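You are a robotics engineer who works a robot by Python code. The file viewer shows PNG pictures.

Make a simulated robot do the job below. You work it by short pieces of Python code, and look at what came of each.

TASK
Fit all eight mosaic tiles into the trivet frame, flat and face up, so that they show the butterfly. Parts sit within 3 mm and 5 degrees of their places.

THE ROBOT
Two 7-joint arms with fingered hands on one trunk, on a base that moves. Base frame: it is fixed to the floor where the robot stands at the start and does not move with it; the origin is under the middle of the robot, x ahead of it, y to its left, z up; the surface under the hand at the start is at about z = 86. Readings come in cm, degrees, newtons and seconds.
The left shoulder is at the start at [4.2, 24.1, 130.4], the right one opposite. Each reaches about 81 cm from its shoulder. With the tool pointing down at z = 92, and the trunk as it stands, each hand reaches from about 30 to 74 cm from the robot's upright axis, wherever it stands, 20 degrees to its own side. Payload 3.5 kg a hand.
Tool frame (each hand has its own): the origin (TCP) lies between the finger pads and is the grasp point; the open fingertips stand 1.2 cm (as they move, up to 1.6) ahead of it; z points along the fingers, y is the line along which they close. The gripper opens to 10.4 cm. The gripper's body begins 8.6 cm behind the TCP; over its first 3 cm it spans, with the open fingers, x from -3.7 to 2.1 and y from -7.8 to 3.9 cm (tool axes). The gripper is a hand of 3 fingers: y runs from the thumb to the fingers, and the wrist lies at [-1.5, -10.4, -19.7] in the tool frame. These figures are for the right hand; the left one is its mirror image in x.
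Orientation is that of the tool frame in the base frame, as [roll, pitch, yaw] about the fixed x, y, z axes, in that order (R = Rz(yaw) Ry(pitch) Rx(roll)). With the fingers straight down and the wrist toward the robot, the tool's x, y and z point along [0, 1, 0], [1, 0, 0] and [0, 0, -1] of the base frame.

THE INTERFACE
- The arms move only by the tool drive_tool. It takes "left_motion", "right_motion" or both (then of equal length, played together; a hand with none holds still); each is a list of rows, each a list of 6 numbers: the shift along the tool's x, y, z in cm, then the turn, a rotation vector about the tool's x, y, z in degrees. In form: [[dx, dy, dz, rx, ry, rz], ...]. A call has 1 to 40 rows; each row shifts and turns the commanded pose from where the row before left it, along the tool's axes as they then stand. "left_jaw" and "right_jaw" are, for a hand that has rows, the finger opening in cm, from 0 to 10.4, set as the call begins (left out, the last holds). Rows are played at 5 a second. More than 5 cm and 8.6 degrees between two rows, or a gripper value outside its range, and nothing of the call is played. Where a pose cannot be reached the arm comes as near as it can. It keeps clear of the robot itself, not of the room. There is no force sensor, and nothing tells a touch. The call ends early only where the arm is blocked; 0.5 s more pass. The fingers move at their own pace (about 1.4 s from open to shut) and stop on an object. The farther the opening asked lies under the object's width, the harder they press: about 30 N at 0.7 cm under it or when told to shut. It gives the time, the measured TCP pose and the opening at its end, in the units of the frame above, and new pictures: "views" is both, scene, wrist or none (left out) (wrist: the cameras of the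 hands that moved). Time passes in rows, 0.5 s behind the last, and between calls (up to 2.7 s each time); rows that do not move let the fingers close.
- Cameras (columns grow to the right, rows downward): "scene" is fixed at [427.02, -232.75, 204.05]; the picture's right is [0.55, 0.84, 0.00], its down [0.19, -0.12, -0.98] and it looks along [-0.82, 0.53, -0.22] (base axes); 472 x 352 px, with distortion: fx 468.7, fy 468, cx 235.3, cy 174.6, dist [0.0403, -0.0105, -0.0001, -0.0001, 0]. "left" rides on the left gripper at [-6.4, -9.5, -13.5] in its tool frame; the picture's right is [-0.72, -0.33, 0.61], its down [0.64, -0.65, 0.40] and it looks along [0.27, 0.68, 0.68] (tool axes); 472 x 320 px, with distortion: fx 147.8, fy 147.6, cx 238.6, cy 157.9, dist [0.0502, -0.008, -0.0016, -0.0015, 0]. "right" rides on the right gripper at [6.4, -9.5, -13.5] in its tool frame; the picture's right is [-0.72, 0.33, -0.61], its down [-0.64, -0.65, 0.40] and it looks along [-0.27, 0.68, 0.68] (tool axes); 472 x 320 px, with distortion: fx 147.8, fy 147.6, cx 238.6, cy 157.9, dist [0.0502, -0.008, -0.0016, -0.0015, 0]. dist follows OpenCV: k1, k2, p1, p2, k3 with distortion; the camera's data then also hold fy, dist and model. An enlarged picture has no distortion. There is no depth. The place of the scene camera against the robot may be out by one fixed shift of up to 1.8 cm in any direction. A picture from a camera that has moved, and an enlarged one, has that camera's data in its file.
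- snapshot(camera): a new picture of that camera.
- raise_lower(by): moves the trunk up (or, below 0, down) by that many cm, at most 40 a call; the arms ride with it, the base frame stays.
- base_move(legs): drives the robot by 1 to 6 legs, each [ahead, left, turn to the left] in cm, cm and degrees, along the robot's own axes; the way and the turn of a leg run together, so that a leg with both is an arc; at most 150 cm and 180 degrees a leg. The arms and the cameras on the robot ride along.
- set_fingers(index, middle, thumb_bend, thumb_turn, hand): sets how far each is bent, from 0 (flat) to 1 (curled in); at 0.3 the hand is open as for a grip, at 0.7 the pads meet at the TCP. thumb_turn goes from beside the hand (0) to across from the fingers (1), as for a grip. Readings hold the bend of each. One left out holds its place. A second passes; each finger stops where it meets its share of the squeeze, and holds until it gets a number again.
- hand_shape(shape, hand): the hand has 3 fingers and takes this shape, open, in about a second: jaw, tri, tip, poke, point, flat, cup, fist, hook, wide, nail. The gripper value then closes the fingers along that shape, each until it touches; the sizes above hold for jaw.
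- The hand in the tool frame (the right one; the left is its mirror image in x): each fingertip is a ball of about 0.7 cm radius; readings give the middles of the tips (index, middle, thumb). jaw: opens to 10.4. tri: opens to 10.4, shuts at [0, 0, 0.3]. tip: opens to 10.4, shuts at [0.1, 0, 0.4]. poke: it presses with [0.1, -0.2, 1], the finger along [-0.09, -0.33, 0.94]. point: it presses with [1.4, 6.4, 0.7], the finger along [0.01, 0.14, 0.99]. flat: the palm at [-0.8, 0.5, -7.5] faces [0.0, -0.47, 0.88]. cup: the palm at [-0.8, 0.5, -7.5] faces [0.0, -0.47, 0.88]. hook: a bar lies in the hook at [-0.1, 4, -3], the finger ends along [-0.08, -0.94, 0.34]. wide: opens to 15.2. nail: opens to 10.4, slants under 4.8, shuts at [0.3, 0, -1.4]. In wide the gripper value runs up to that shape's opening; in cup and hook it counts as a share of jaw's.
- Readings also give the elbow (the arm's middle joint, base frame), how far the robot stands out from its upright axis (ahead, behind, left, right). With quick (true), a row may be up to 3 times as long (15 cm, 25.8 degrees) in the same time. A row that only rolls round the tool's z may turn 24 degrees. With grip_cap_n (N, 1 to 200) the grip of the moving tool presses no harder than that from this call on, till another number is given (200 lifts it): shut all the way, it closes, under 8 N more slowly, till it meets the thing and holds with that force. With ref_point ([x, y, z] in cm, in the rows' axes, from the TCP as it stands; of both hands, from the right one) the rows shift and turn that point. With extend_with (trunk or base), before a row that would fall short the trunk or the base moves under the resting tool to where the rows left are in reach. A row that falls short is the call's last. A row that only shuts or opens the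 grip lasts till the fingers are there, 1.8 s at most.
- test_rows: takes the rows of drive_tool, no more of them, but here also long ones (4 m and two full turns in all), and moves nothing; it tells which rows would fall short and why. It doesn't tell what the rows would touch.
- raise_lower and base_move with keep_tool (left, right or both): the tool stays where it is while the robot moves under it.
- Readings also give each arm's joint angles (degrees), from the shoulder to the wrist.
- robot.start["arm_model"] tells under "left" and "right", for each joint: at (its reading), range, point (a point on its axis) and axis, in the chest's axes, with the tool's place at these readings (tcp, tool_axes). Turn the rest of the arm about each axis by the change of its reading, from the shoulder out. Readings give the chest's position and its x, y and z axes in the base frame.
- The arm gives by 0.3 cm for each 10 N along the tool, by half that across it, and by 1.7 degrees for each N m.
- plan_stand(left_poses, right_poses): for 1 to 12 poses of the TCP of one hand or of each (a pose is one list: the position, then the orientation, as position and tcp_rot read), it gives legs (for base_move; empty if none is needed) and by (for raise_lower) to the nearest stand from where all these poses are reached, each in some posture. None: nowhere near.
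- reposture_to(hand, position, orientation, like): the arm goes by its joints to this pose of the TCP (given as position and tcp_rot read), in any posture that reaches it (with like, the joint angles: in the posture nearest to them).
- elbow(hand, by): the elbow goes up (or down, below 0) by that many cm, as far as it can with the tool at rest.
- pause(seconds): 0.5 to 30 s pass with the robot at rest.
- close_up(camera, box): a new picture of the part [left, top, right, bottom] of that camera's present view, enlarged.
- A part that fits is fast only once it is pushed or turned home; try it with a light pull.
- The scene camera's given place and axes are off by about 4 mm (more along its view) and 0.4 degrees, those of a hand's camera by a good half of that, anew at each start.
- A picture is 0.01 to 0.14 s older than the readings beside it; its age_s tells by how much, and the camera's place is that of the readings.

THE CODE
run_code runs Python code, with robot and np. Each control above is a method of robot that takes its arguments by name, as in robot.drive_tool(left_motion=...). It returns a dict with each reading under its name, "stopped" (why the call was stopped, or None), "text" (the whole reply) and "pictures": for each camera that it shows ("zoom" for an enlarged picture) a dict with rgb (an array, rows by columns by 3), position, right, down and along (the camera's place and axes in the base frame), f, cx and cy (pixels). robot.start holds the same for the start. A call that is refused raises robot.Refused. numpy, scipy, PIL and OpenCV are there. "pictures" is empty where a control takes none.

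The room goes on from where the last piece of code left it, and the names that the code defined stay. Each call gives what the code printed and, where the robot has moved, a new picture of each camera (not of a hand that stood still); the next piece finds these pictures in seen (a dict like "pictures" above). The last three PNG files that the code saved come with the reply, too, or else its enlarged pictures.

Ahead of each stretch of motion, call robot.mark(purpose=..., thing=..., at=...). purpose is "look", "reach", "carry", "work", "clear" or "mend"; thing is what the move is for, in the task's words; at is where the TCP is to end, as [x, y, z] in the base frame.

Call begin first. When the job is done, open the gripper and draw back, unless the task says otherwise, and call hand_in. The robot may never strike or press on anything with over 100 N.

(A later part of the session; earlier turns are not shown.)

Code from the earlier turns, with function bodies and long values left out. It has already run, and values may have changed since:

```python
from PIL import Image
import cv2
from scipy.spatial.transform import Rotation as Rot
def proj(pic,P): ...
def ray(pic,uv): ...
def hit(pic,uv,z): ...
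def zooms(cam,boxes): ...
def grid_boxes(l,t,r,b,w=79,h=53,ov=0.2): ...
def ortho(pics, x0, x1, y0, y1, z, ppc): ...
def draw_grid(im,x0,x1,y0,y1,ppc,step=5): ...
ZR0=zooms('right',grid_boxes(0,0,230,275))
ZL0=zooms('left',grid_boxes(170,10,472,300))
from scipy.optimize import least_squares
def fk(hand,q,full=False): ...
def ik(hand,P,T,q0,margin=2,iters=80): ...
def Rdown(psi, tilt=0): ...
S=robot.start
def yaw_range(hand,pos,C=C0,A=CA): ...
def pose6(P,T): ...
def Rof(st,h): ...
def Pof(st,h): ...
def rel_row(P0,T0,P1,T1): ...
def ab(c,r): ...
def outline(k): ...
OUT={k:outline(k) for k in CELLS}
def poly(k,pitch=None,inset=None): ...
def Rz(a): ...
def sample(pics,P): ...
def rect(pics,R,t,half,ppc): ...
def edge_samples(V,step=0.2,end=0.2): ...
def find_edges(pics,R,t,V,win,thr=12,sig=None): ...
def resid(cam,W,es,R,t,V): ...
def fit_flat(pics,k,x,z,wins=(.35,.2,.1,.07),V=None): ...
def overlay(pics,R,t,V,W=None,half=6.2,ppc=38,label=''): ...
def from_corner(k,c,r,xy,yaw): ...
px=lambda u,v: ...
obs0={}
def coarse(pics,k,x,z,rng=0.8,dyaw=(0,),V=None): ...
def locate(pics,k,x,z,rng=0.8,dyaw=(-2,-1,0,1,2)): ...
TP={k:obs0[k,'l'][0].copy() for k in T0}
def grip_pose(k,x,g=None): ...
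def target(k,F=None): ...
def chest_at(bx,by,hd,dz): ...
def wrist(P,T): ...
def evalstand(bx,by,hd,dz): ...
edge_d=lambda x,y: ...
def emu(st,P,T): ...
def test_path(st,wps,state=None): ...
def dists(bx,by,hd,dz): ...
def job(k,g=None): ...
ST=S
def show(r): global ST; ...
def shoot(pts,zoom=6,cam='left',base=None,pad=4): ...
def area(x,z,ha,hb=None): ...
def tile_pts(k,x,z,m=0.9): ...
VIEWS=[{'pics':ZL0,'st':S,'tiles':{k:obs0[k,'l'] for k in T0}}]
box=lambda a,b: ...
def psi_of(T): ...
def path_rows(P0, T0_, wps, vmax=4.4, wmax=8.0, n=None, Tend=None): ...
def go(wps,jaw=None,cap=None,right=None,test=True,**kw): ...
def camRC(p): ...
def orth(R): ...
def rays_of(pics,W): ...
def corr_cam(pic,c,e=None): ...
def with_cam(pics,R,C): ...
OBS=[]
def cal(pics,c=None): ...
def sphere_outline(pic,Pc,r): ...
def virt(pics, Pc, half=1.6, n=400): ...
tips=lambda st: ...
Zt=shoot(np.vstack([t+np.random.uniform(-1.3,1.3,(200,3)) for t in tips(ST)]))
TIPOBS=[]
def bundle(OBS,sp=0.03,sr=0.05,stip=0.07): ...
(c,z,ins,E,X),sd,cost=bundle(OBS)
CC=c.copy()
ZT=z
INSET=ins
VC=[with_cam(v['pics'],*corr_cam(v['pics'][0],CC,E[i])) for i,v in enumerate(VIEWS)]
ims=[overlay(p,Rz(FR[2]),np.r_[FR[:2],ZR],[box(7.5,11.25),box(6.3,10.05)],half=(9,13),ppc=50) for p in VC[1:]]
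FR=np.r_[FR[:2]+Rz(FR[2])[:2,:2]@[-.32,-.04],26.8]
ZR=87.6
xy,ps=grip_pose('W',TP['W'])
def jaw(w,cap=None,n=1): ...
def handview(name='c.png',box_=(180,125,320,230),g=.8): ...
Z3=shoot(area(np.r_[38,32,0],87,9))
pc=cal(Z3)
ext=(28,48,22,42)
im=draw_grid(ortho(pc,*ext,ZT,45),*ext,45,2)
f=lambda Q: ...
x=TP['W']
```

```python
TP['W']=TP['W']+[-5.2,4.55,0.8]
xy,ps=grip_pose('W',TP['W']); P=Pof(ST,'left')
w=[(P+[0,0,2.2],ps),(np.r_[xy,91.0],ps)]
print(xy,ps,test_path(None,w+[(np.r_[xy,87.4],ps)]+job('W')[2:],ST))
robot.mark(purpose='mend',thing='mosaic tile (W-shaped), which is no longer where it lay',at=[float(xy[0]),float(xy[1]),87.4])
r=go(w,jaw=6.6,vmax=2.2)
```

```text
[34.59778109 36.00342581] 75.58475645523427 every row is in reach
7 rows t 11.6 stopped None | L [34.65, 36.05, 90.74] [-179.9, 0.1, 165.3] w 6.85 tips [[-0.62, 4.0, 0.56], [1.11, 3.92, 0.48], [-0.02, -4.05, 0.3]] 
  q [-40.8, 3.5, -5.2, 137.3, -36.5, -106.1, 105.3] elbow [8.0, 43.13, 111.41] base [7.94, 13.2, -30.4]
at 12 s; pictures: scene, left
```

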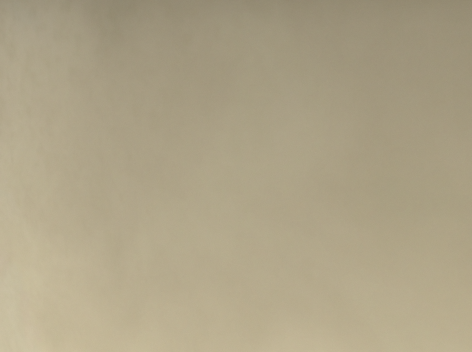

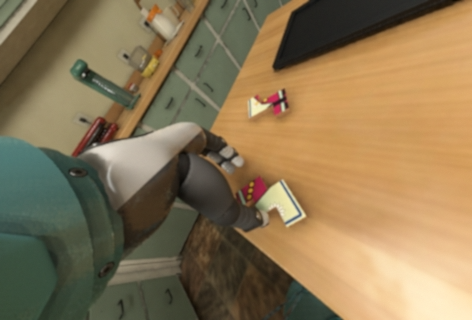

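```python
TEX={}
def make_tex(k,pics,x,z):
    TEX[k]=rect(pics,Rz(x[2]),np.r_[x[:2],z],6.5,20)
for k in 'VYPNU': make_tex(k,VC[1],TP[k],ZT)
make_tex('Z',VC[2],TP['Z'],ZT); make_tex('L',ZR0,obs0['L','r'][0],87.0); make_tex('W',ZL0,obs0['W','l'][0],87.0)
def tex_mask(k,er=0.05):
    m=np.zeros((260,260),np.uint8); V=poly(k,inset=INSET+er)
    cv2.fillPoly(m,[np.round(np.stack([(6.5-V[:,1])*20-.5,(6.5-V[:,0])*20-.5],1)*16).astype(np.int32)],1,8,4); return m
def coarse2(pics,k,R,t,rng=0.8,dyaw=(0,)):
    best=None; n=int(rng*20); m=tex_mask(k).astype(np.float32)
    def feat(im):
        im=im.astype(np.float32); g=cv2.GaussianBlur(im,(0,0),1.2)
        return np.dstack([np.clip(cv2.Sobel(g,cv2.CV_32F,1,0),-60,60),np.clip(cv2.Sobel(g,cv2.CV_32F,0,1),-60,60)])
    md=cv2.dilate(m,np.ones((7,7))); ft=feat(TEX[k])*md[...,None]
    for dy in dyaw:
        R2=R@Rz(dy); fi=feat(rect(pics,R2,t,6.5+n/20+1e-6,20))
        sc=sum(cv2.matchTemplate(np.ascontiguousarray(fi[...,i]),np.ascontiguousarray(ft[...,i]),cv2.TM_CCORR) for i in range(6))/(ft**2).sum()
        i,j=np.unravel_index(sc.argmax(),sc.shape)
        if best is None or sc.max()>best[0]: best=(sc.max(),R2,t+R2@np.array([(n-i)/20,(n-j)/20,0]))
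    return best
def yaw_of(R): return np.degrees(np.arctan2(R[1,0],R[0,0]))
def locate2(pics,k,x,z,rng=0.8,dyaw=(-3,-2,-1,0,1,2,3)):
    sc,R,t=coarse2(pics,k,Rz(x[2]),np.r_[x[:2],z],rng,dyaw)
    yw=x[2]+(yaw_of(R)-x[2]+180)%360-180
    return fit_flat(pics,k,np.r_[t[:2],yw],z,wins=(.1,.07,.05))+(sc,)
def look(ks,extra=None,add=True):
    Z=shoot(np.vstack([tile_pts(k,TP[k],ZT) for k in ks]+([extra] if extra is not None else []))); pc=cal(Z)
    ims=[];out={}
    if add: VIEWS.append({'pics':Z,'st':ST,'tiles':{}})
    for k in ks:
        x,es,W,f,sc=locate2(pc,k[0],TP[k],ZT); out[k]=x
        print(k,x.round(2),'moved',(x-TP[k]).round(2),'n',len(es),'res',np.median(np.abs(f)).round(3),'score',round(sc,2))
        if add: OBS.append((len(VIEWS)-1,k,es,rays_of(pc,W)))
        ims.append(overlay(pc,Rz(x[2]),np.r_[x[:2],ZT],poly(k),W,ppc=36,label=k))
    Image.fromarray(np.hstack(ims)).save('a.png'); return out,pc
# the W tile has moved: keep its old sightings under another name
TP['W0']=X['W'].copy(); OUT['W0']=OUT['W']; OBS=[(i,'W0' if k=='W' else k,es,D) for i,k,es,D in OBS]
o,pc=look('WZ',area(FR,ZR,8.5,12.5))
im=overlay(pc,Rz(FR[2]),np.r_[FR[:2],ZR],[box(7.5,11.25),box(6.3,10.05)],half=(9,13),ppc=50)
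Image.fromarray((255*(im/255.)**.55).astype(np.uint8)).save('b.png')
x=o['W']; ims=[overlay(pc,Rz(x[2]),np.r_[x[:2],ZT-th],poly('W'),None,half=5.2,ppc=65,label=str(th)) for th in (1.0,1.2)]
Image.fromarray(np.hstack(ims)).save('c.png')
```

```text
W [ 34.77  35.   162.84] moved [-0.13 -0.15 -2.74] n 124 res 0.004 score 0.83
Z [ 46.7   46.85 -39.67] moved [ 0.05 -0.06  0.  ] n 136 res 0.009 score 0.95
at 12 s; pictures: a.png, b.png, c.png
```

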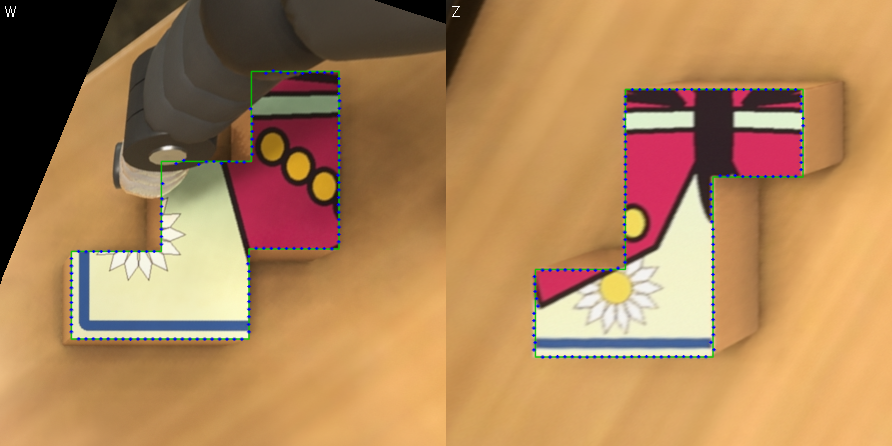

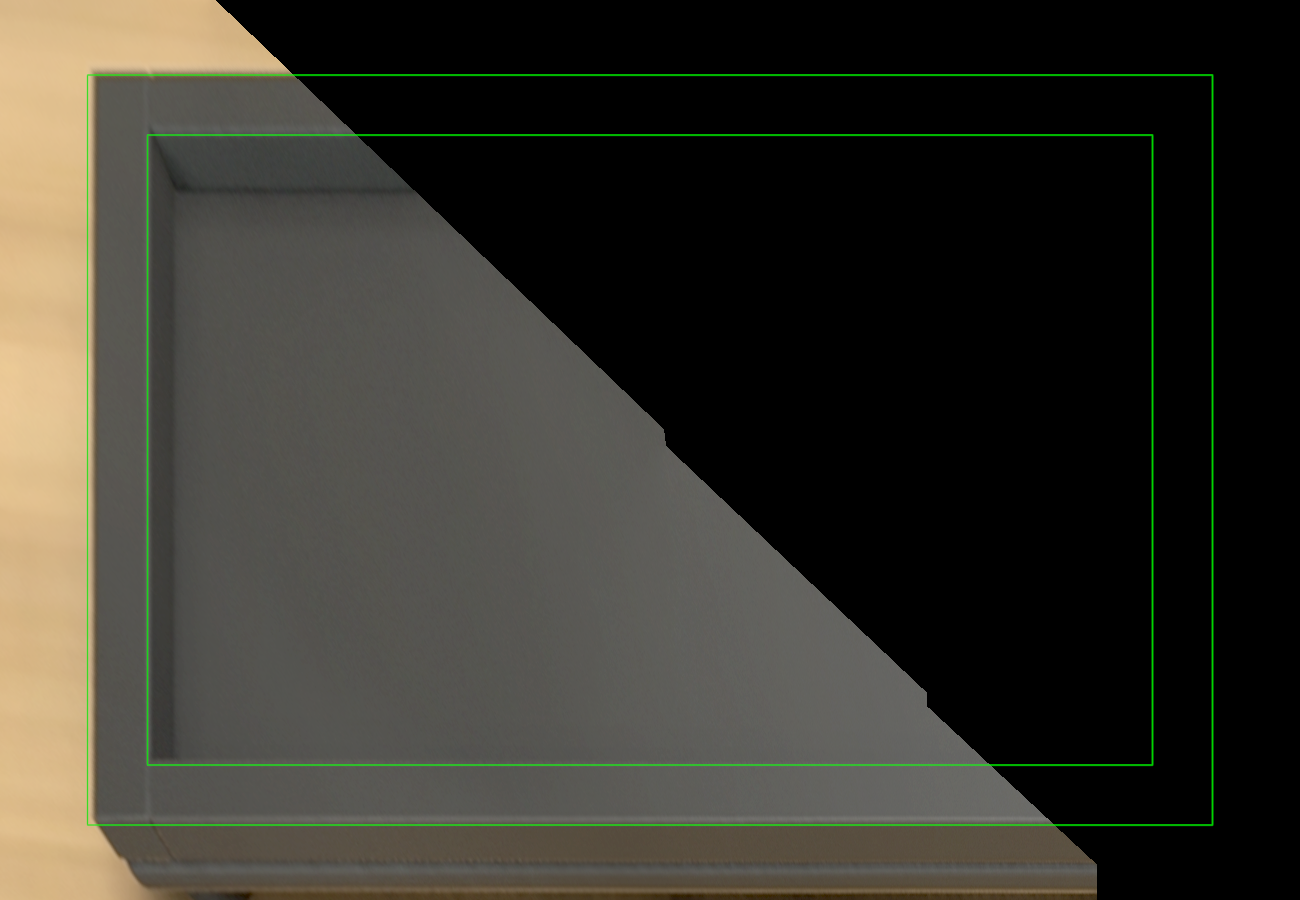

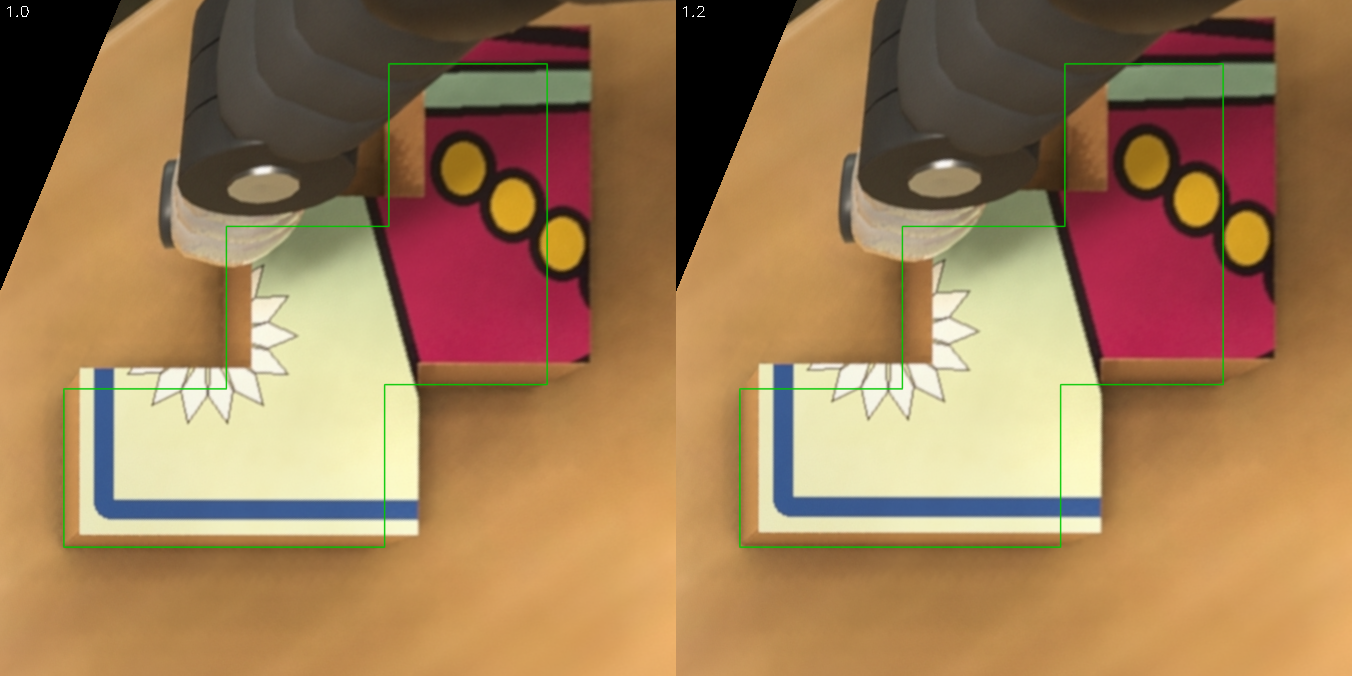

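```python
TP['W']=o['W'].copy()
def side_view(pics,k,x,z,i,n=90):
    V=poly(k); p,q=V[i],V[(i+1)%len(V)]; d=(q-p)/np.linalg.norm(q-p); R=Rz(x[2])
    u=R@np.r_[d,0]; nrm=R@np.r_[d[1],-d[0],0]; mid=np.r_[x[:2],z]+R@np.r_[(p+q)/2,0]
    v=pics[0]['position']-mid; c=v@nrm/np.linalg.norm(v)
    im=rect(pics,np.stack([np.array([0,0,1.]),-u,nrm],1),mid-[0,0,.6],(1.0,1.4),150).copy()
    for h in (0,1.0,1.1,1.2): cv2.line(im,(0,int((.4+h)*150)),(60,int((.4+h)*150)),(0,255,0),1)
    return c,im
ims=[]
for pics,k,x in ((pc,'Z',o['Z']),(pc,'W',o['W']),(VC[0],'Y',TP['Y']),(VC[0],'V',TP['V'])):
    pp=pics
    x=fit_flat(pp,k,x,ZT,wins=(.1,.06))[0]
    L=sorted([side_view(pp,k,x,ZT,i) for i in range(len(poly(k)))],key=lambda a:-a[0])[:3]
    ims.append(np.hstack([a[1] for a in L]))
Image.fromarray(np.vstack(ims)).save('a.png')
```

```text
at 12 s; pictures: a.png
```

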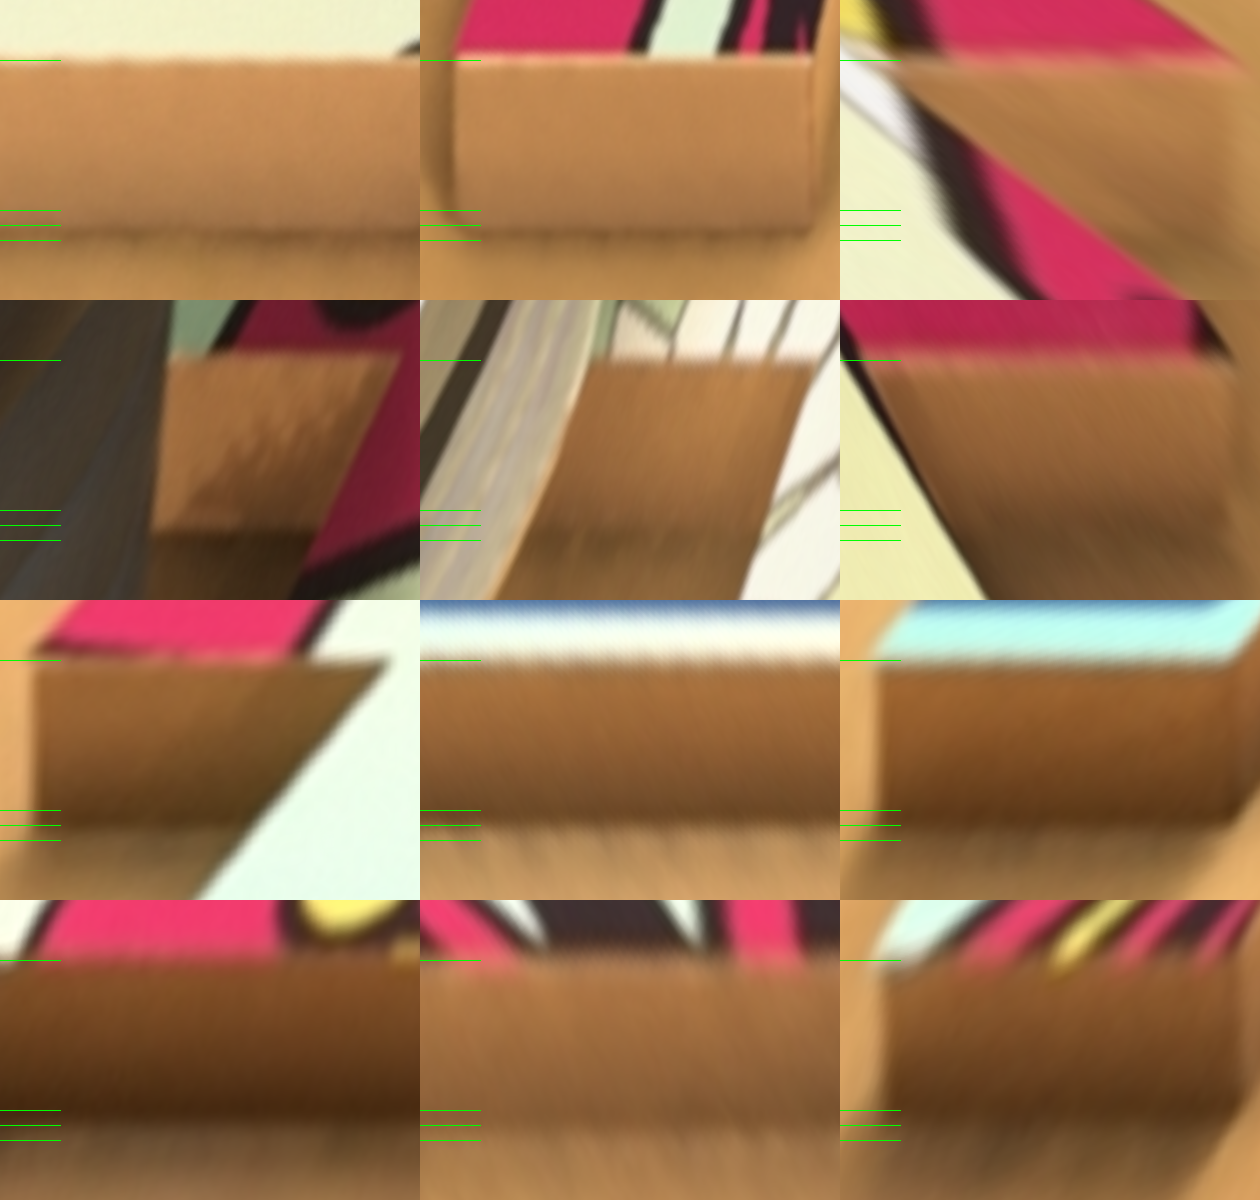

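```python
TH=1.16
xy,ps=grip_pose('W',TP['W'])
robot.mark(purpose='reach',thing='mosaic tile (W-shaped, lower left corner)',at=[float(xy[0]),float(xy[1]),87.42])
r=go([(np.r_[xy,89.2],ps),(np.r_[xy,87.42],ps)],vmax=1.6)
o,pc=look('W'); print(grip_pose('W',o['W']))
handview()
```

```text
4 rows t 12.8 stopped None | L [34.5, 35.93, 87.42] [180.0, -0.3, 163.2] w 6.85 tips [[-0.62, 4.0, 0.56], [1.11, 3.92, 0.48], [-0.02, -4.05, 0.3]] 
  q [-40.8, 3.3, -5.8, 130.5, -36.5, -99.9, 107.9] elbow [7.83, 42.71, 111.36] base [7.94, 13.2, -30.4]
W [ 34.86  34.98 162.8 ] moved [ 0.09 -0.02 -0.05] n 108 res 0.004 score 0.69
(array([34.60072988, 35.84463056]), np.float64(72.79516810451204))
at 13 s; pictures: scene, left, a.png, c.png
```

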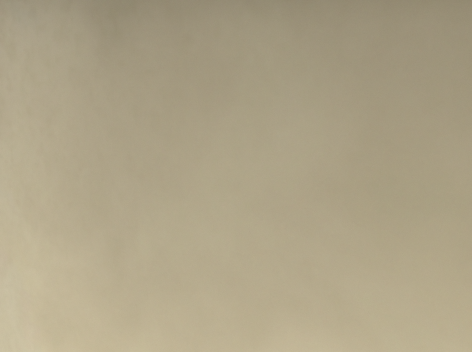

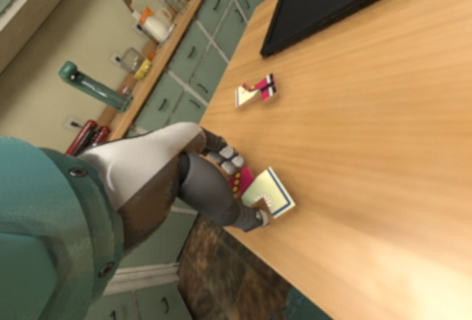

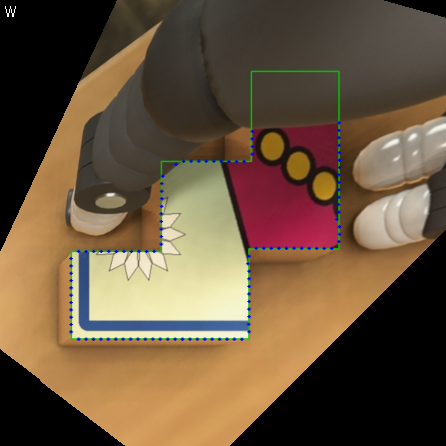

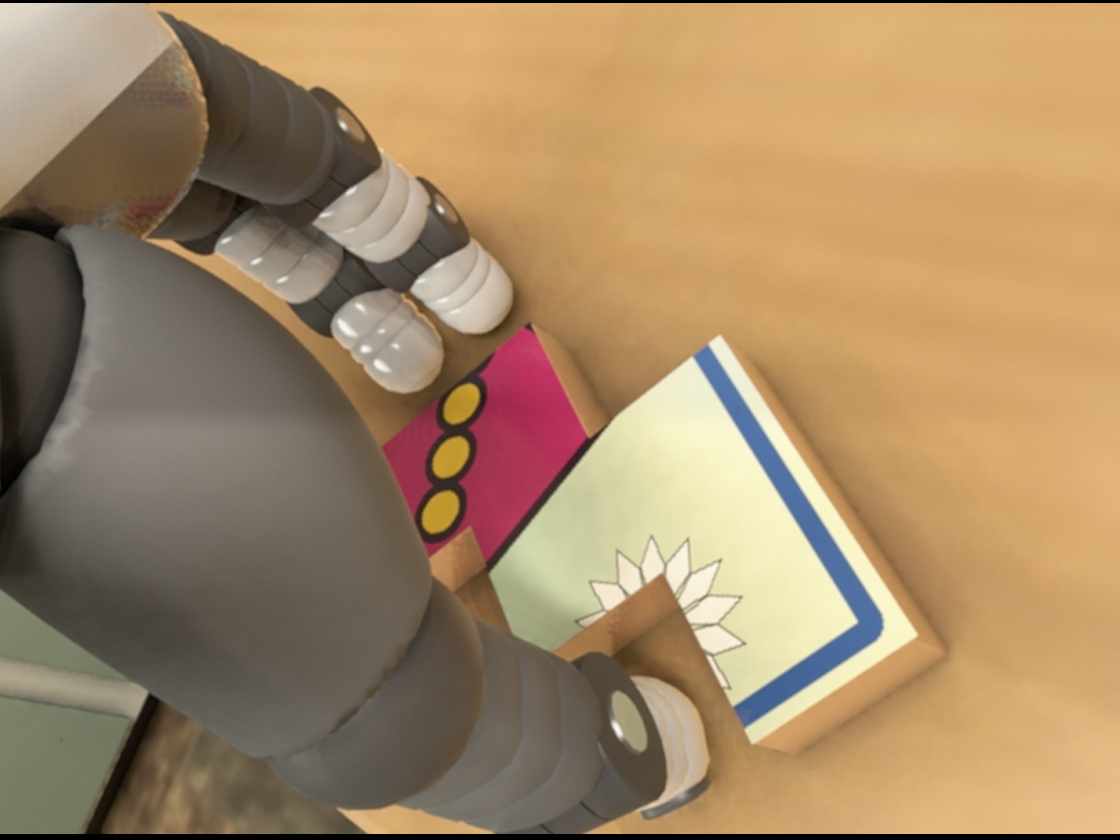

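```python
TP['W']=o['W'].copy()
jaw(4.4,10)
o,pc=look('W',add=False); handview()
```

```text
t 14.1 stopped None | L [34.48, 35.96, 87.43] [180.0, -0.3, 163.2] w 4.39 tips [[-0.6, 2.94, 0.4], [1.14, 2.87, 0.33], [-0.02, -3.09, 0.24]] 
  q [-40.9, 3.4, -5.8, 130.5, -36.4, -99.9, 107.9] elbow [7.83, 42.71, 111.36] base [7.94, 13.2, -30.4]
W [ 34.82  34.86 162.81] moved [-0.04 -0.12  0.01] n 100 res 0.006 score 0.63
at 14 s; pictures: scene, left, a.png, c.png
```

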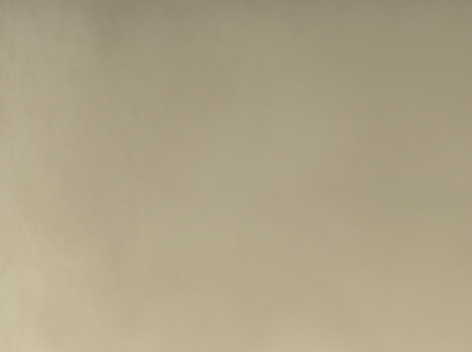

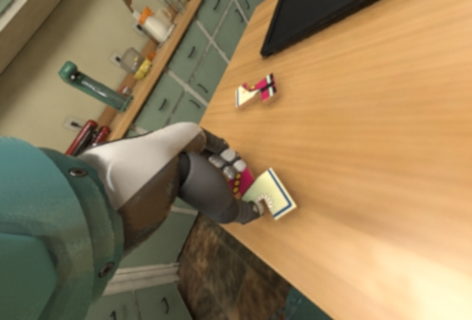

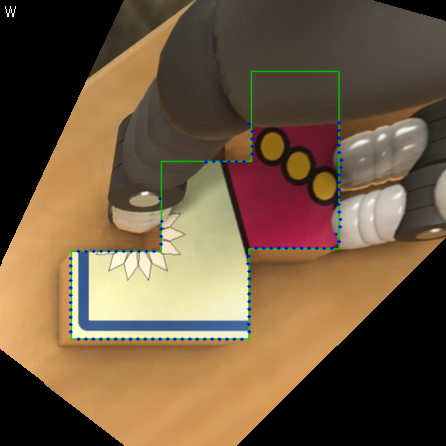

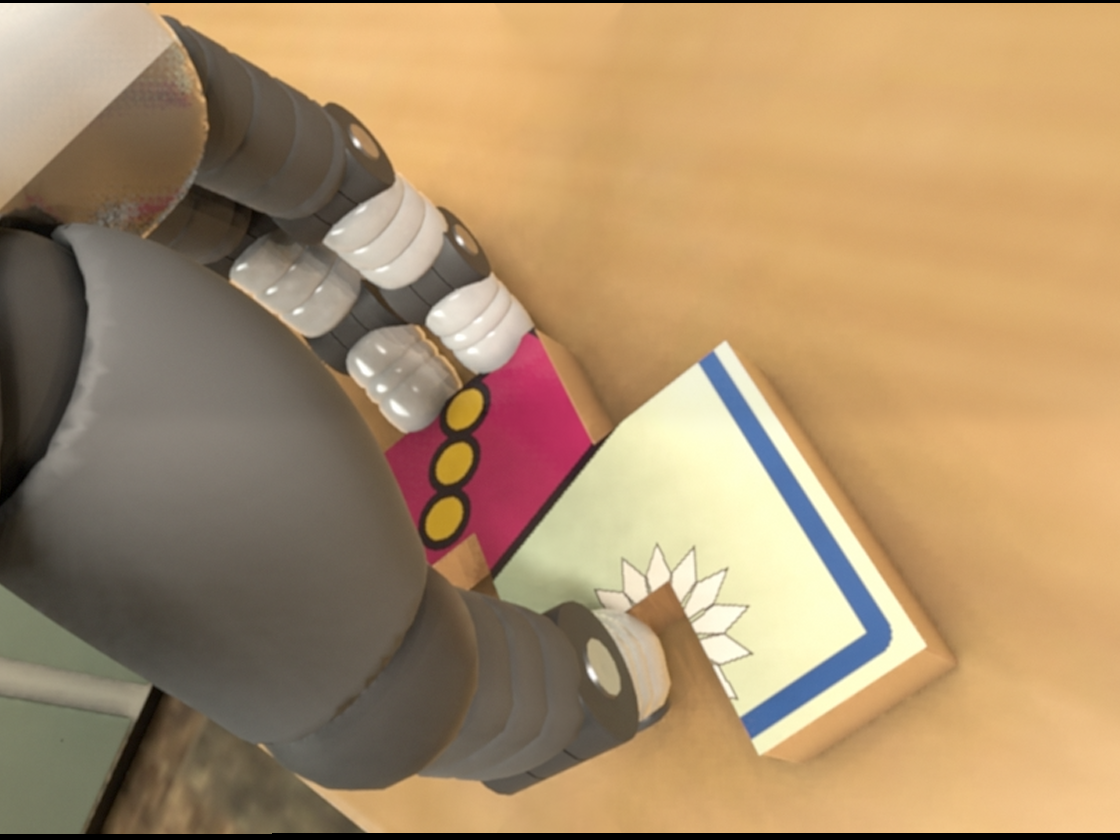

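```python
def fit6(pics,k,R,t,wins=(.1,.06,.045),free_inset=False):
    cam=pics[0]['position']; ins=INSET
    for w in wins:
        es,W=find_edges(pics,R,t,poly(k,inset=ins),w)
        def un(y): return Rot.from_rotvec(y[:3],degrees=True).as_matrix()@R,t+y[3:6]
        def f(y): return np.r_[resid(cam,W,es,*un(y),poly(k,inset=ins+y[6])),y[6]*(0.3 if free_inset else 10),y[:2]*1e-3]
        r=least_squares(f,np.zeros(7),loss='cauchy',f_scale=min(w/5,.012)); R,t=un(r.x); ins=ins+r.x[6]
    J=r.jac; sd=np.sqrt(np.diag(np.linalg.pinv(J.T@J)))*0.012
    return R,t,es,W,np.median(np.abs(r.fun[:-3])),sd,ins
HELD={}
def set_held(k,x):
    T,P=Rof(ST,'left'),Pof(ST,'left'); HELD.update(k=k,R=T.T@Rz(x[2]),t=T.T@(np.r_[x[:2],ZT]-P))
def held_world():
    T,P=Rof(ST,'left'),Pof(ST,'left'); return T@HELD['R'],P+T@HELD['t']
def measure_held(extra=None,pc=None,name='a.png',rng=.4):
    k=HELD['k']; R,t=held_world()
    if pc is None: pc=cal(shoot(np.vstack([tile_pts(k,np.r_[t[:2],yaw_of(R)],t[2])]+([extra] if extra is not None else []))))
    sc,R1,t1=coarse2(pc,k,R,t,rng,(-2,-1,0,1,2))
    R1,t1,es,W,res,sd,ins=fit6(pc,k,R1,t1,wins=(.15,.1,.06,.045))
    T,P=Rof(ST,'left'),Pof(ST,'left')
    print('held',k,'t',t1.round(3),'yaw',round(yaw_of(R1),2),'normal deg',np.degrees(R1[:2,2]).round(2),'| slip (tool)',(T.T@(t1-t)).round(3),Rot.from_matrix(R.T@R1).as_rotvec(degrees=True).round(2),'| res',round(res,4),'sd',sd[:6].round(3),'score',round(sc,2))
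    HELD.update(R=T.T@R1,t=T.T@(t1-P))
    Image.fromarray(overlay(pc,R1,t1,poly(k),W,ppc=50,label=k)).save(name); return R1,t1,pc
set_held('W',o['W']); measure_held(pc=pc)
b,pb=grip_pose('W',target('W'))
robot.mark(purpose='carry',thing='mosaic tile (W-shaped, lower left corner)',at=[float(b[0]),float(b[1]),88.5])
P=Pof(ST,'left'); ps=psi_of(Rof(ST,'left'))
r=go([(P+[0,0,2.6],ps)],vmax=1.2)
measure_held(); handview()
```

```text
held W t [34.84  34.754 87.391] yaw 162.82 normal deg [-0.16  0.38] | slip (tool) [-0.052 -0.1   -0.168] [0.31 0.26 0.01] | res 0.0024 sd [0.136 0.188 0.058 0.004 0.013 0.02 ] score 0.63
4 rows t 15.4 stopped None | L [34.44, 35.87, 90.21] [180.0, -0.3, 163.2] w 4.42 tips [[-0.6, 2.94, 0.4], [1.14, 2.87, 0.33], [-0.02, -3.31, 0.36]] 
  q [-41.3, 4.0, -6.3, 136.0, -36.8, -104.5, 105.4] elbow [8.05, 43.05, 111.68] base [7.94, 13.2, -30.4]
held W t [34.85  34.541 89.901] yaw 163.27 normal deg [ 2.94 -1.31] | slip (tool) [-0.085 -0.103  0.269] [-0.71 -3.46  0.45] | res 0.003 sd [0.153 0.235 0.061 0.004 0.013 0.021] score 0.57
at 15 s; pictures: scene, left, a.png, c.png
```

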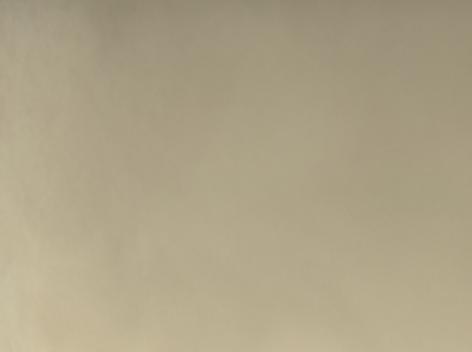

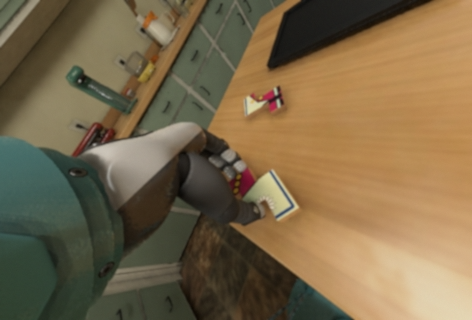

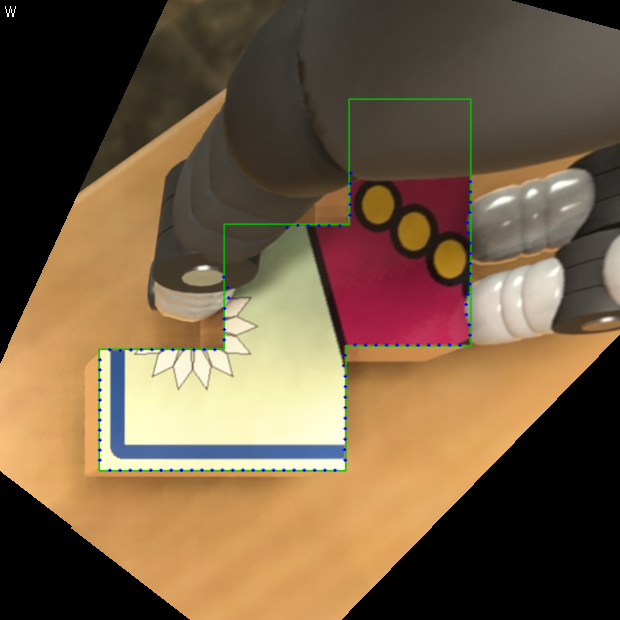

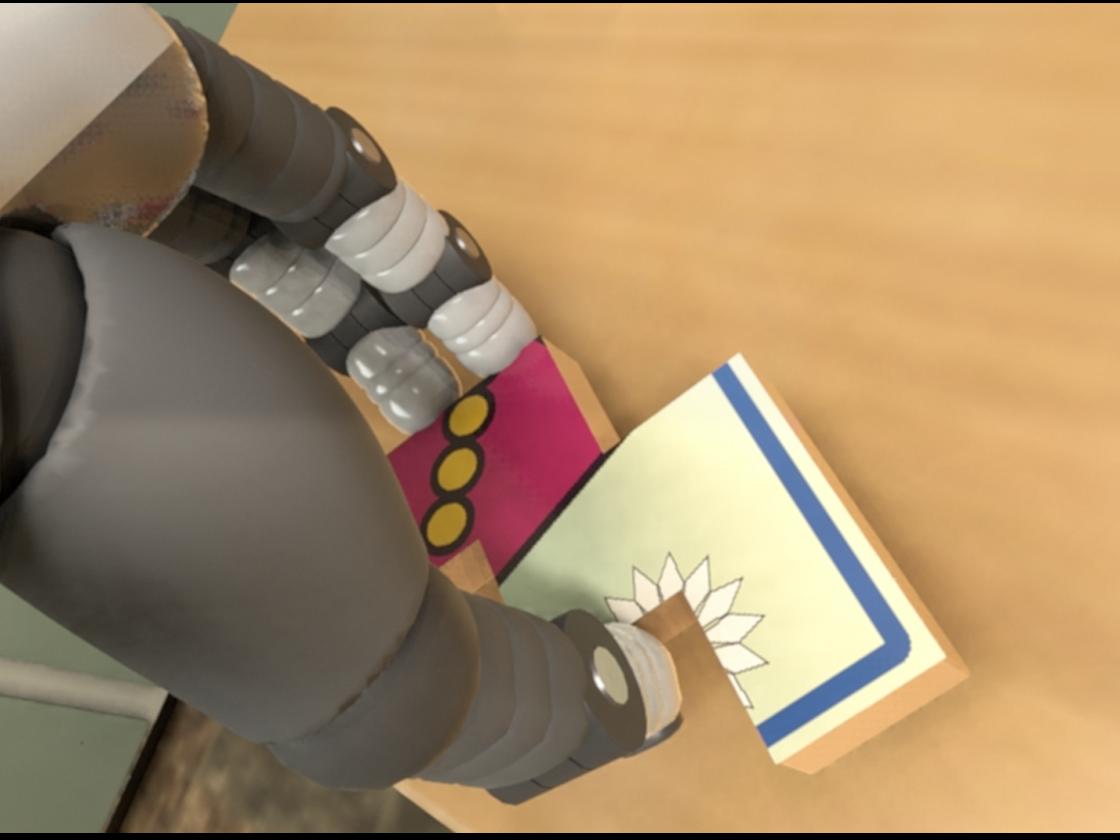

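```python
for i,k in ((3,'W'),(4,'W'),(3,'Z'),(2,'Z'),(1,'U'),(1,'V')):
    p=cal(VIEWS[i]['pics']); x=fit_flat(p,k,TP[k],ZT,wins=(.2,.1,.06))[0]
    for fi in (False,True):
        R,t,es,W,res,sd,ins=fit6(p,k,Rz(x[2]),np.r_[x[:2],ZT],free_inset=fi)
        print(i,k,t.round(3),round(yaw_of(R),2),np.degrees(R[:2,2]).round(2),round(res,4),round(ins,4),sd.round(3))
R,t=held_world(); print('tips in tile frame',((tips(ST)-t)@R).round(2)); print(poly('W').round(2))
```

```text
3 W [34.791 34.953 87.316] 162.68 [-0.29  0.39] 0.0058 0.0457 [0.163 0.136 0.05  0.005 0.011 0.023 0.001]
3 W [34.791 34.953 87.317] 162.68 [-0.29  0.39] 0.0058 0.0458 [0.196 0.145 0.05  0.008 0.021 0.042 0.004]
4 W [34.875 34.894 87.356] 162.84 [-0.02  0.34] 0.004 0.0467 [0.14  0.17  0.06  0.004 0.014 0.021 0.001]
4 W [34.877 34.888 87.365] 162.83 [-0.04  0.38] 0.0041 0.048 [0.175 0.183 0.064 0.008 0.024 0.036 0.004]
3 Z [46.68  46.807 87.257] -39.67 [-0.22 -0.12] 0.0041 0.0448 [0.077 0.071 0.056 0.01  0.024 0.019 0.001]
3 Z [46.676 46.796 87.266] -39.68 [-0.23 -0.11] 0.0041 0.0459 [0.087 0.086 0.073 0.016 0.039 0.032 0.003]
2 Z [46.628 46.701 87.363] -39.96 [-0.55  0.04] 0.0055 0.0563 [0.082 0.056 0.057 0.005 0.037 0.026 0.001]
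2 Z [46.626 46.692 87.369] -39.97 [-0.55  0.05] 0.0052 0.0567 [0.096 0.067 0.059 0.008 0.071 0.049 0.005]
1 U [45.157 17.096 87.249] -125.69 [-0.46 -0.77] 0.0024 0.0331 [0.809 0.532 0.047 0.003 0.003 0.032 0.001]
1 U [45.157 17.097 87.253] -125.69 [-0.45 -0.79] 0.0024 0.0334 [0.844 0.53  0.047 0.003 0.003 0.042 0.002]
1 V [54.01  7.12 87.19] 20.33 [0.69 0.36] 0.0042 0.0339 [0.233 0.205 0.079 0.01  0.01  0.033 0.001]
1 V [54.005  7.126 87.208] 20.34 [0.65 0.39] 0.004 0.0352 [0.222 0.231 0.083 0.012 0.013 0.044 0.003]
tips in tile frame [[ 0.17 -4.09 -0.13]
 [ 1.91 -4.03 -0.15]
 [ 0.76  2.16 -0.08]]
[[-0.78  1.72]
 [-0.78  4.22]
 [-3.22  4.22]
 [-3.22 -0.72]
 [-0.72 -0.72]
 [-0.72 -3.22]
 [ 4.22 -3.22]
 [ 4.22 -0.78]
 [ 1.72 -0.78]
 [ 1.72  1.72]]
at 15 s; pictures: none, as the robot has not moved
```

```python
def fit6(pics,k,R,t,wins=(.1,.06,.045),sins=0.002):
    cam=pics[0]['position']; ins=INSET
    for w in wins:
        es,W=find_edges(pics,R,t,poly(k,inset=ins),w); s=min(w/5,.012)
        def un(y): return Rot.from_rotvec(y[:3],degrees=True).as_matrix()@R,t+y[3:6]
        def f(y):
            r=resid(cam,W,es,*un(y),poly(k,inset=y[6]))/s
            return np.r_[np.sign(r)*np.sqrt(np.log1p(r*r))*s/.012,(y[6]-INSET)/sins,y[:2]*.1]
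        r=least_squares(f,np.r_[np.zeros(6),ins],x_scale=[1,1,1,.1,.1,.1,.01]); R,t=un(r.x); ins=r.x[6]
    J=r.jac; sd=np.sqrt(np.diag(np.linalg.pinv(J.T@J)))
    return R,t,es,W,np.median(np.abs(resid(cam,W,es,R,t,poly(k,inset=ins)))),sd,ins
INSET=0.046
measure_held()
r=robot.pause(seconds=1.0); show(r)
measure_held();
```

```text
held W t [34.845 34.552 89.88 ] yaw 163.29 normal deg [ 2.88 -1.43] | slip (tool) [0.008 0.009 0.021] [-0.13  0.02  0.02] | res 0.0025 sd [0.14  0.185 0.056 0.004 0.013 0.021] score 0.61
t 16.4 stopped None | L [34.49, 35.85, 90.2] [180.0, -0.3, 163.2] w 4.57 tips [[-0.6, 2.8, 0.42], [1.19, 2.94, 0.3], [-0.18, -3.21, 0.23]] 
  q [-41.2, 4.0, -6.3, 136.0, -36.9, -104.5, 105.4] elbow [8.03, 43.3, 111.59] base [7.94, 13.2, -30.4]
held W t [34.922 34.57  89.997] yaw 163.41 normal deg [ 2.12 -0.57] | slip (tool) [-0.014  0.044 -0.127] [0.61 0.98 0.12] | res 0.0024 sd [0.135 0.174 0.055 0.004 0.013 0.021] score 0.63
at 16 s; pictures: scene, a.png
```

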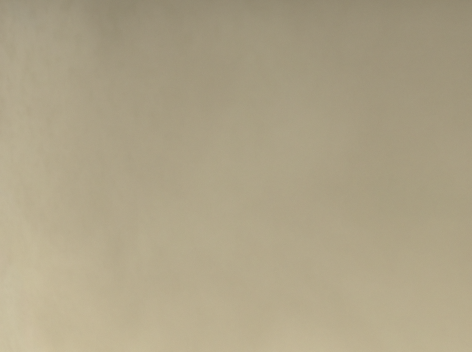

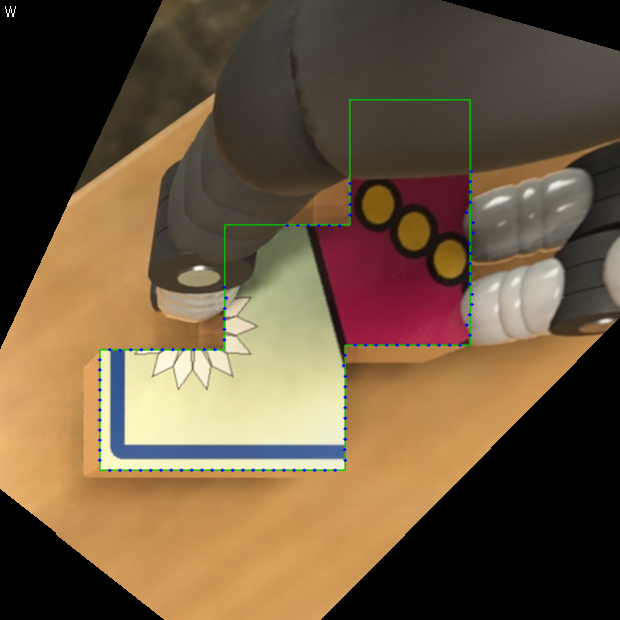

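```python
def bundle(OBS,sp=0.035,sr=0.06,stip=0.07):
    ks=sorted({o[1] for o in OBS}); nv=len(VIEWS)
    def un(p): return p[:6],p[6],p[7:7+nv],p[7+nv:7+7*nv].reshape(nv,6),dict(zip(ks,p[7+7*nv:].reshape(-1,3)))
    def f(p,rob=True):
        c,z,ins,E,X=un(p); cams=[corr_cam(v['pics'][0],c,E[i]) for i,v in enumerate(VIEWS)]; out=[]
        for i,k,es,D in OBS:
            R,C=cams[i]; x=X[k]; r=resid(C,C+D@R.T,es,Rz(x[2]),np.r_[x[:2],z],poly(k,2.5,ins[i]))/0.012
            out.append(np.sign(r)*np.sqrt(np.log1p(r*r))*0.5 if rob else r*.1)
        Rc=Rot.from_rotvec(c[:3],degrees=True).as_matrix()
        for t,D in TIPOBS: out.append(np.cross(Rc.T@(t-c[3:]),D)/stip)
        out+=[c[:3]/0.25,c[3:]/[.2,.2,.35],(E[:,:3]/sr).ravel(),(E[:,3:]/sp).ravel(),(ins-.045)/.01]
        return np.concatenate(out)
    p0=np.r_[CC,ZT,np.full(nv,.04),np.zeros(6*nv),np.concatenate([TP[k] for k in ks])]
    p0=least_squares(lambda p:f(p,False),p0,loss='soft_l1',max_nfev=10).x
    r=least_squares(f,p0,max_nfev=25); cov=np.linalg.pinv(r.jac.T@r.jac)
    return un(r.x),np.sqrt(np.diag(cov))[:7],r.cost
def recal():
    global CC,ZT,EV
    (c,z,ins,E,X),sd,cost=bundle(OBS)
    print('cam',c.round(3),'z',round(z,3),'inset',ins.round(3),'sd',sd.round(3));print(E.round(3))
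    CC=c.copy();ZT=z;EV=E
    for k in X: TP[k]=X[k].copy()
recal()
def hand_for(Rw,tw):
    T=Rw@HELD['R'].T; return tw-T@HELD['t'],T
measure_held()
ZF=ZT+0.3-0.55   # frame floor, first guess
x=target('W'); P1,T1=hand_for(Rz(x[2]),np.r_[x[:2],ZT+0.38+TH+0.7])
P=Pof(ST,'left'); ps=psi_of(Rof(ST,'left')); print(P1,psi_of(T1))
r=go([((P[0]+7,P[1]+2,91.0),ps-25),((P1[0]-3,P1[1]-1.5,90.8),psi_of(T1)+18),(P1,psi_of(T1))],Tend=T1)
R1,t1,pc=measure_held(area(FR,ZR,8.5,12.5))
def frame_view(pc,z=None,name='b.png',g=.55):
    im=overlay(pc,Rz(FR[2]),np.r_[FR[:2],z or ZR],[box(7.5,11.25),box(6.3,10.05)],half=(9,13),ppc=54)
    Image.fromarray((255*(im/255.)**g).astype(np.uint8)).save(name)
frame_view(pc)
```

```text
cam [-0.281  0.005 -0.065 -0.051 -0.009 -0.397] z 87.243 inset [0.032 0.034 0.041 0.046 0.039] sd [0.076 0.066 0.082 0.034 0.032 0.048 0.056]
[[-0.061 -0.017  0.039  0.017  0.062  0.024]
 [ 0.068  0.049 -0.003 -0.011 -0.015 -0.01 ]
 [ 0.022  0.027 -0.036  0.029 -0.063  0.002]
 [ 0.011 -0.015  0.035  0.019 -0.006 -0.006]
 [ 0.006  0.034  0.016 -0.054  0.023 -0.01 ]]
held W t [34.921 34.596 89.97 ] yaw 163.34 normal deg [ 2.01 -0.64] | slip (tool) [0.008 0.024 0.027] [-0.1   0.08 -0.06] | res 0.0025 sd [0.133 0.169 0.054 0.004 0.013 0.021] score 0.62
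[61.44531401 48.48877406 89.6836503 ] -63.34488000238593
19 rows t 20.9 stopped None | L [61.5, 48.45, 89.94] [179.7, 1.1, 26.5] w 4.36 tips [[-0.57, 2.99, 0.39], [1.14, 2.89, 0.36], [-0.02, -2.96, 0.37]] 
  q [-26.8, 64.1, 10.3, 69.2, 117.2, -51.4, -82.6] elbow [33.86, 57.95, 123.03] base [7.94, 13.2, -30.4]
held W t [59.518 49.566 90.298] yaw 26.51 normal deg [3.38 2.71] | slip (tool) [-0.506 -0.806 -0.57 ] [-0.59  4.95 -0.09] | res 0.0037 sd [0.235 0.361 0.093 0.019 0.014 0.042] score 0.08
at 21 s; pictures: scene, left, a.png, b.png
```

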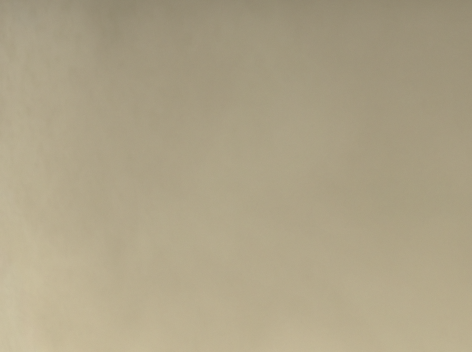

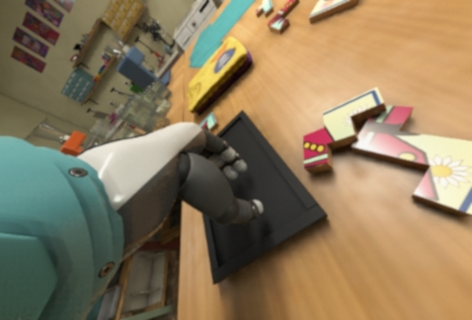

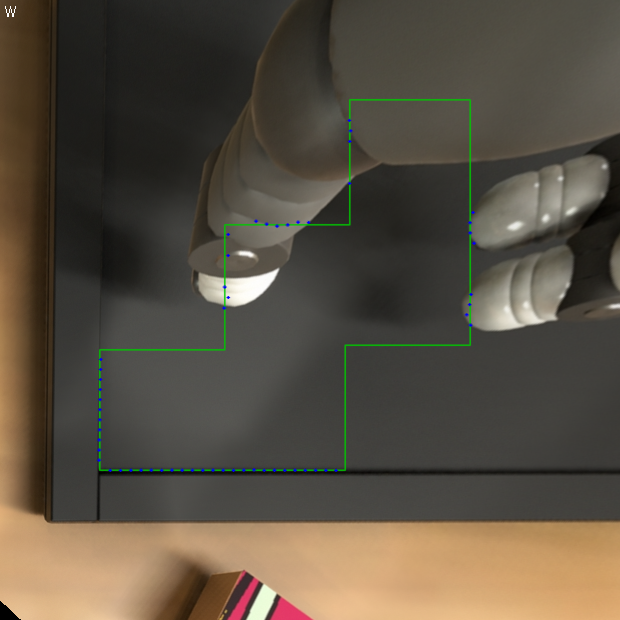

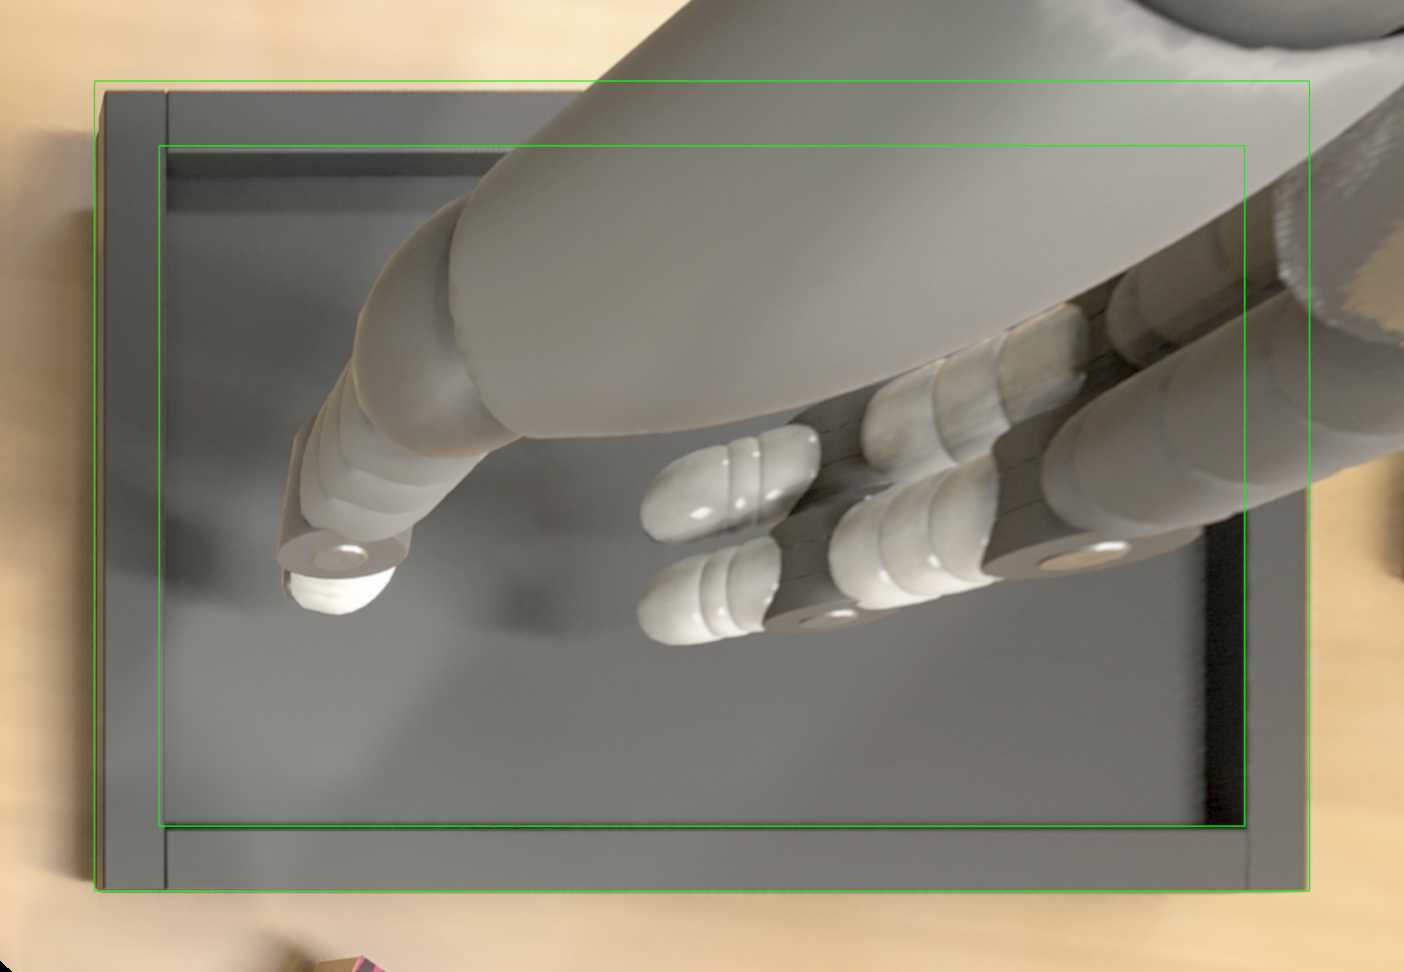

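```python
VF=[(pc,ST)]
Z5=shoot(area(np.r_[49,43,0],ZT,12)); pc5=cal(Z5); ext=(38,60,32,56)
Image.fromarray(draw_grid(ortho(pc5,*ext,ZT,42),*ext,42,2)).save('a.png')
handview('c.png',(295,75,435,180))
```

```text
at 21 s; pictures: a.png, c.png
```

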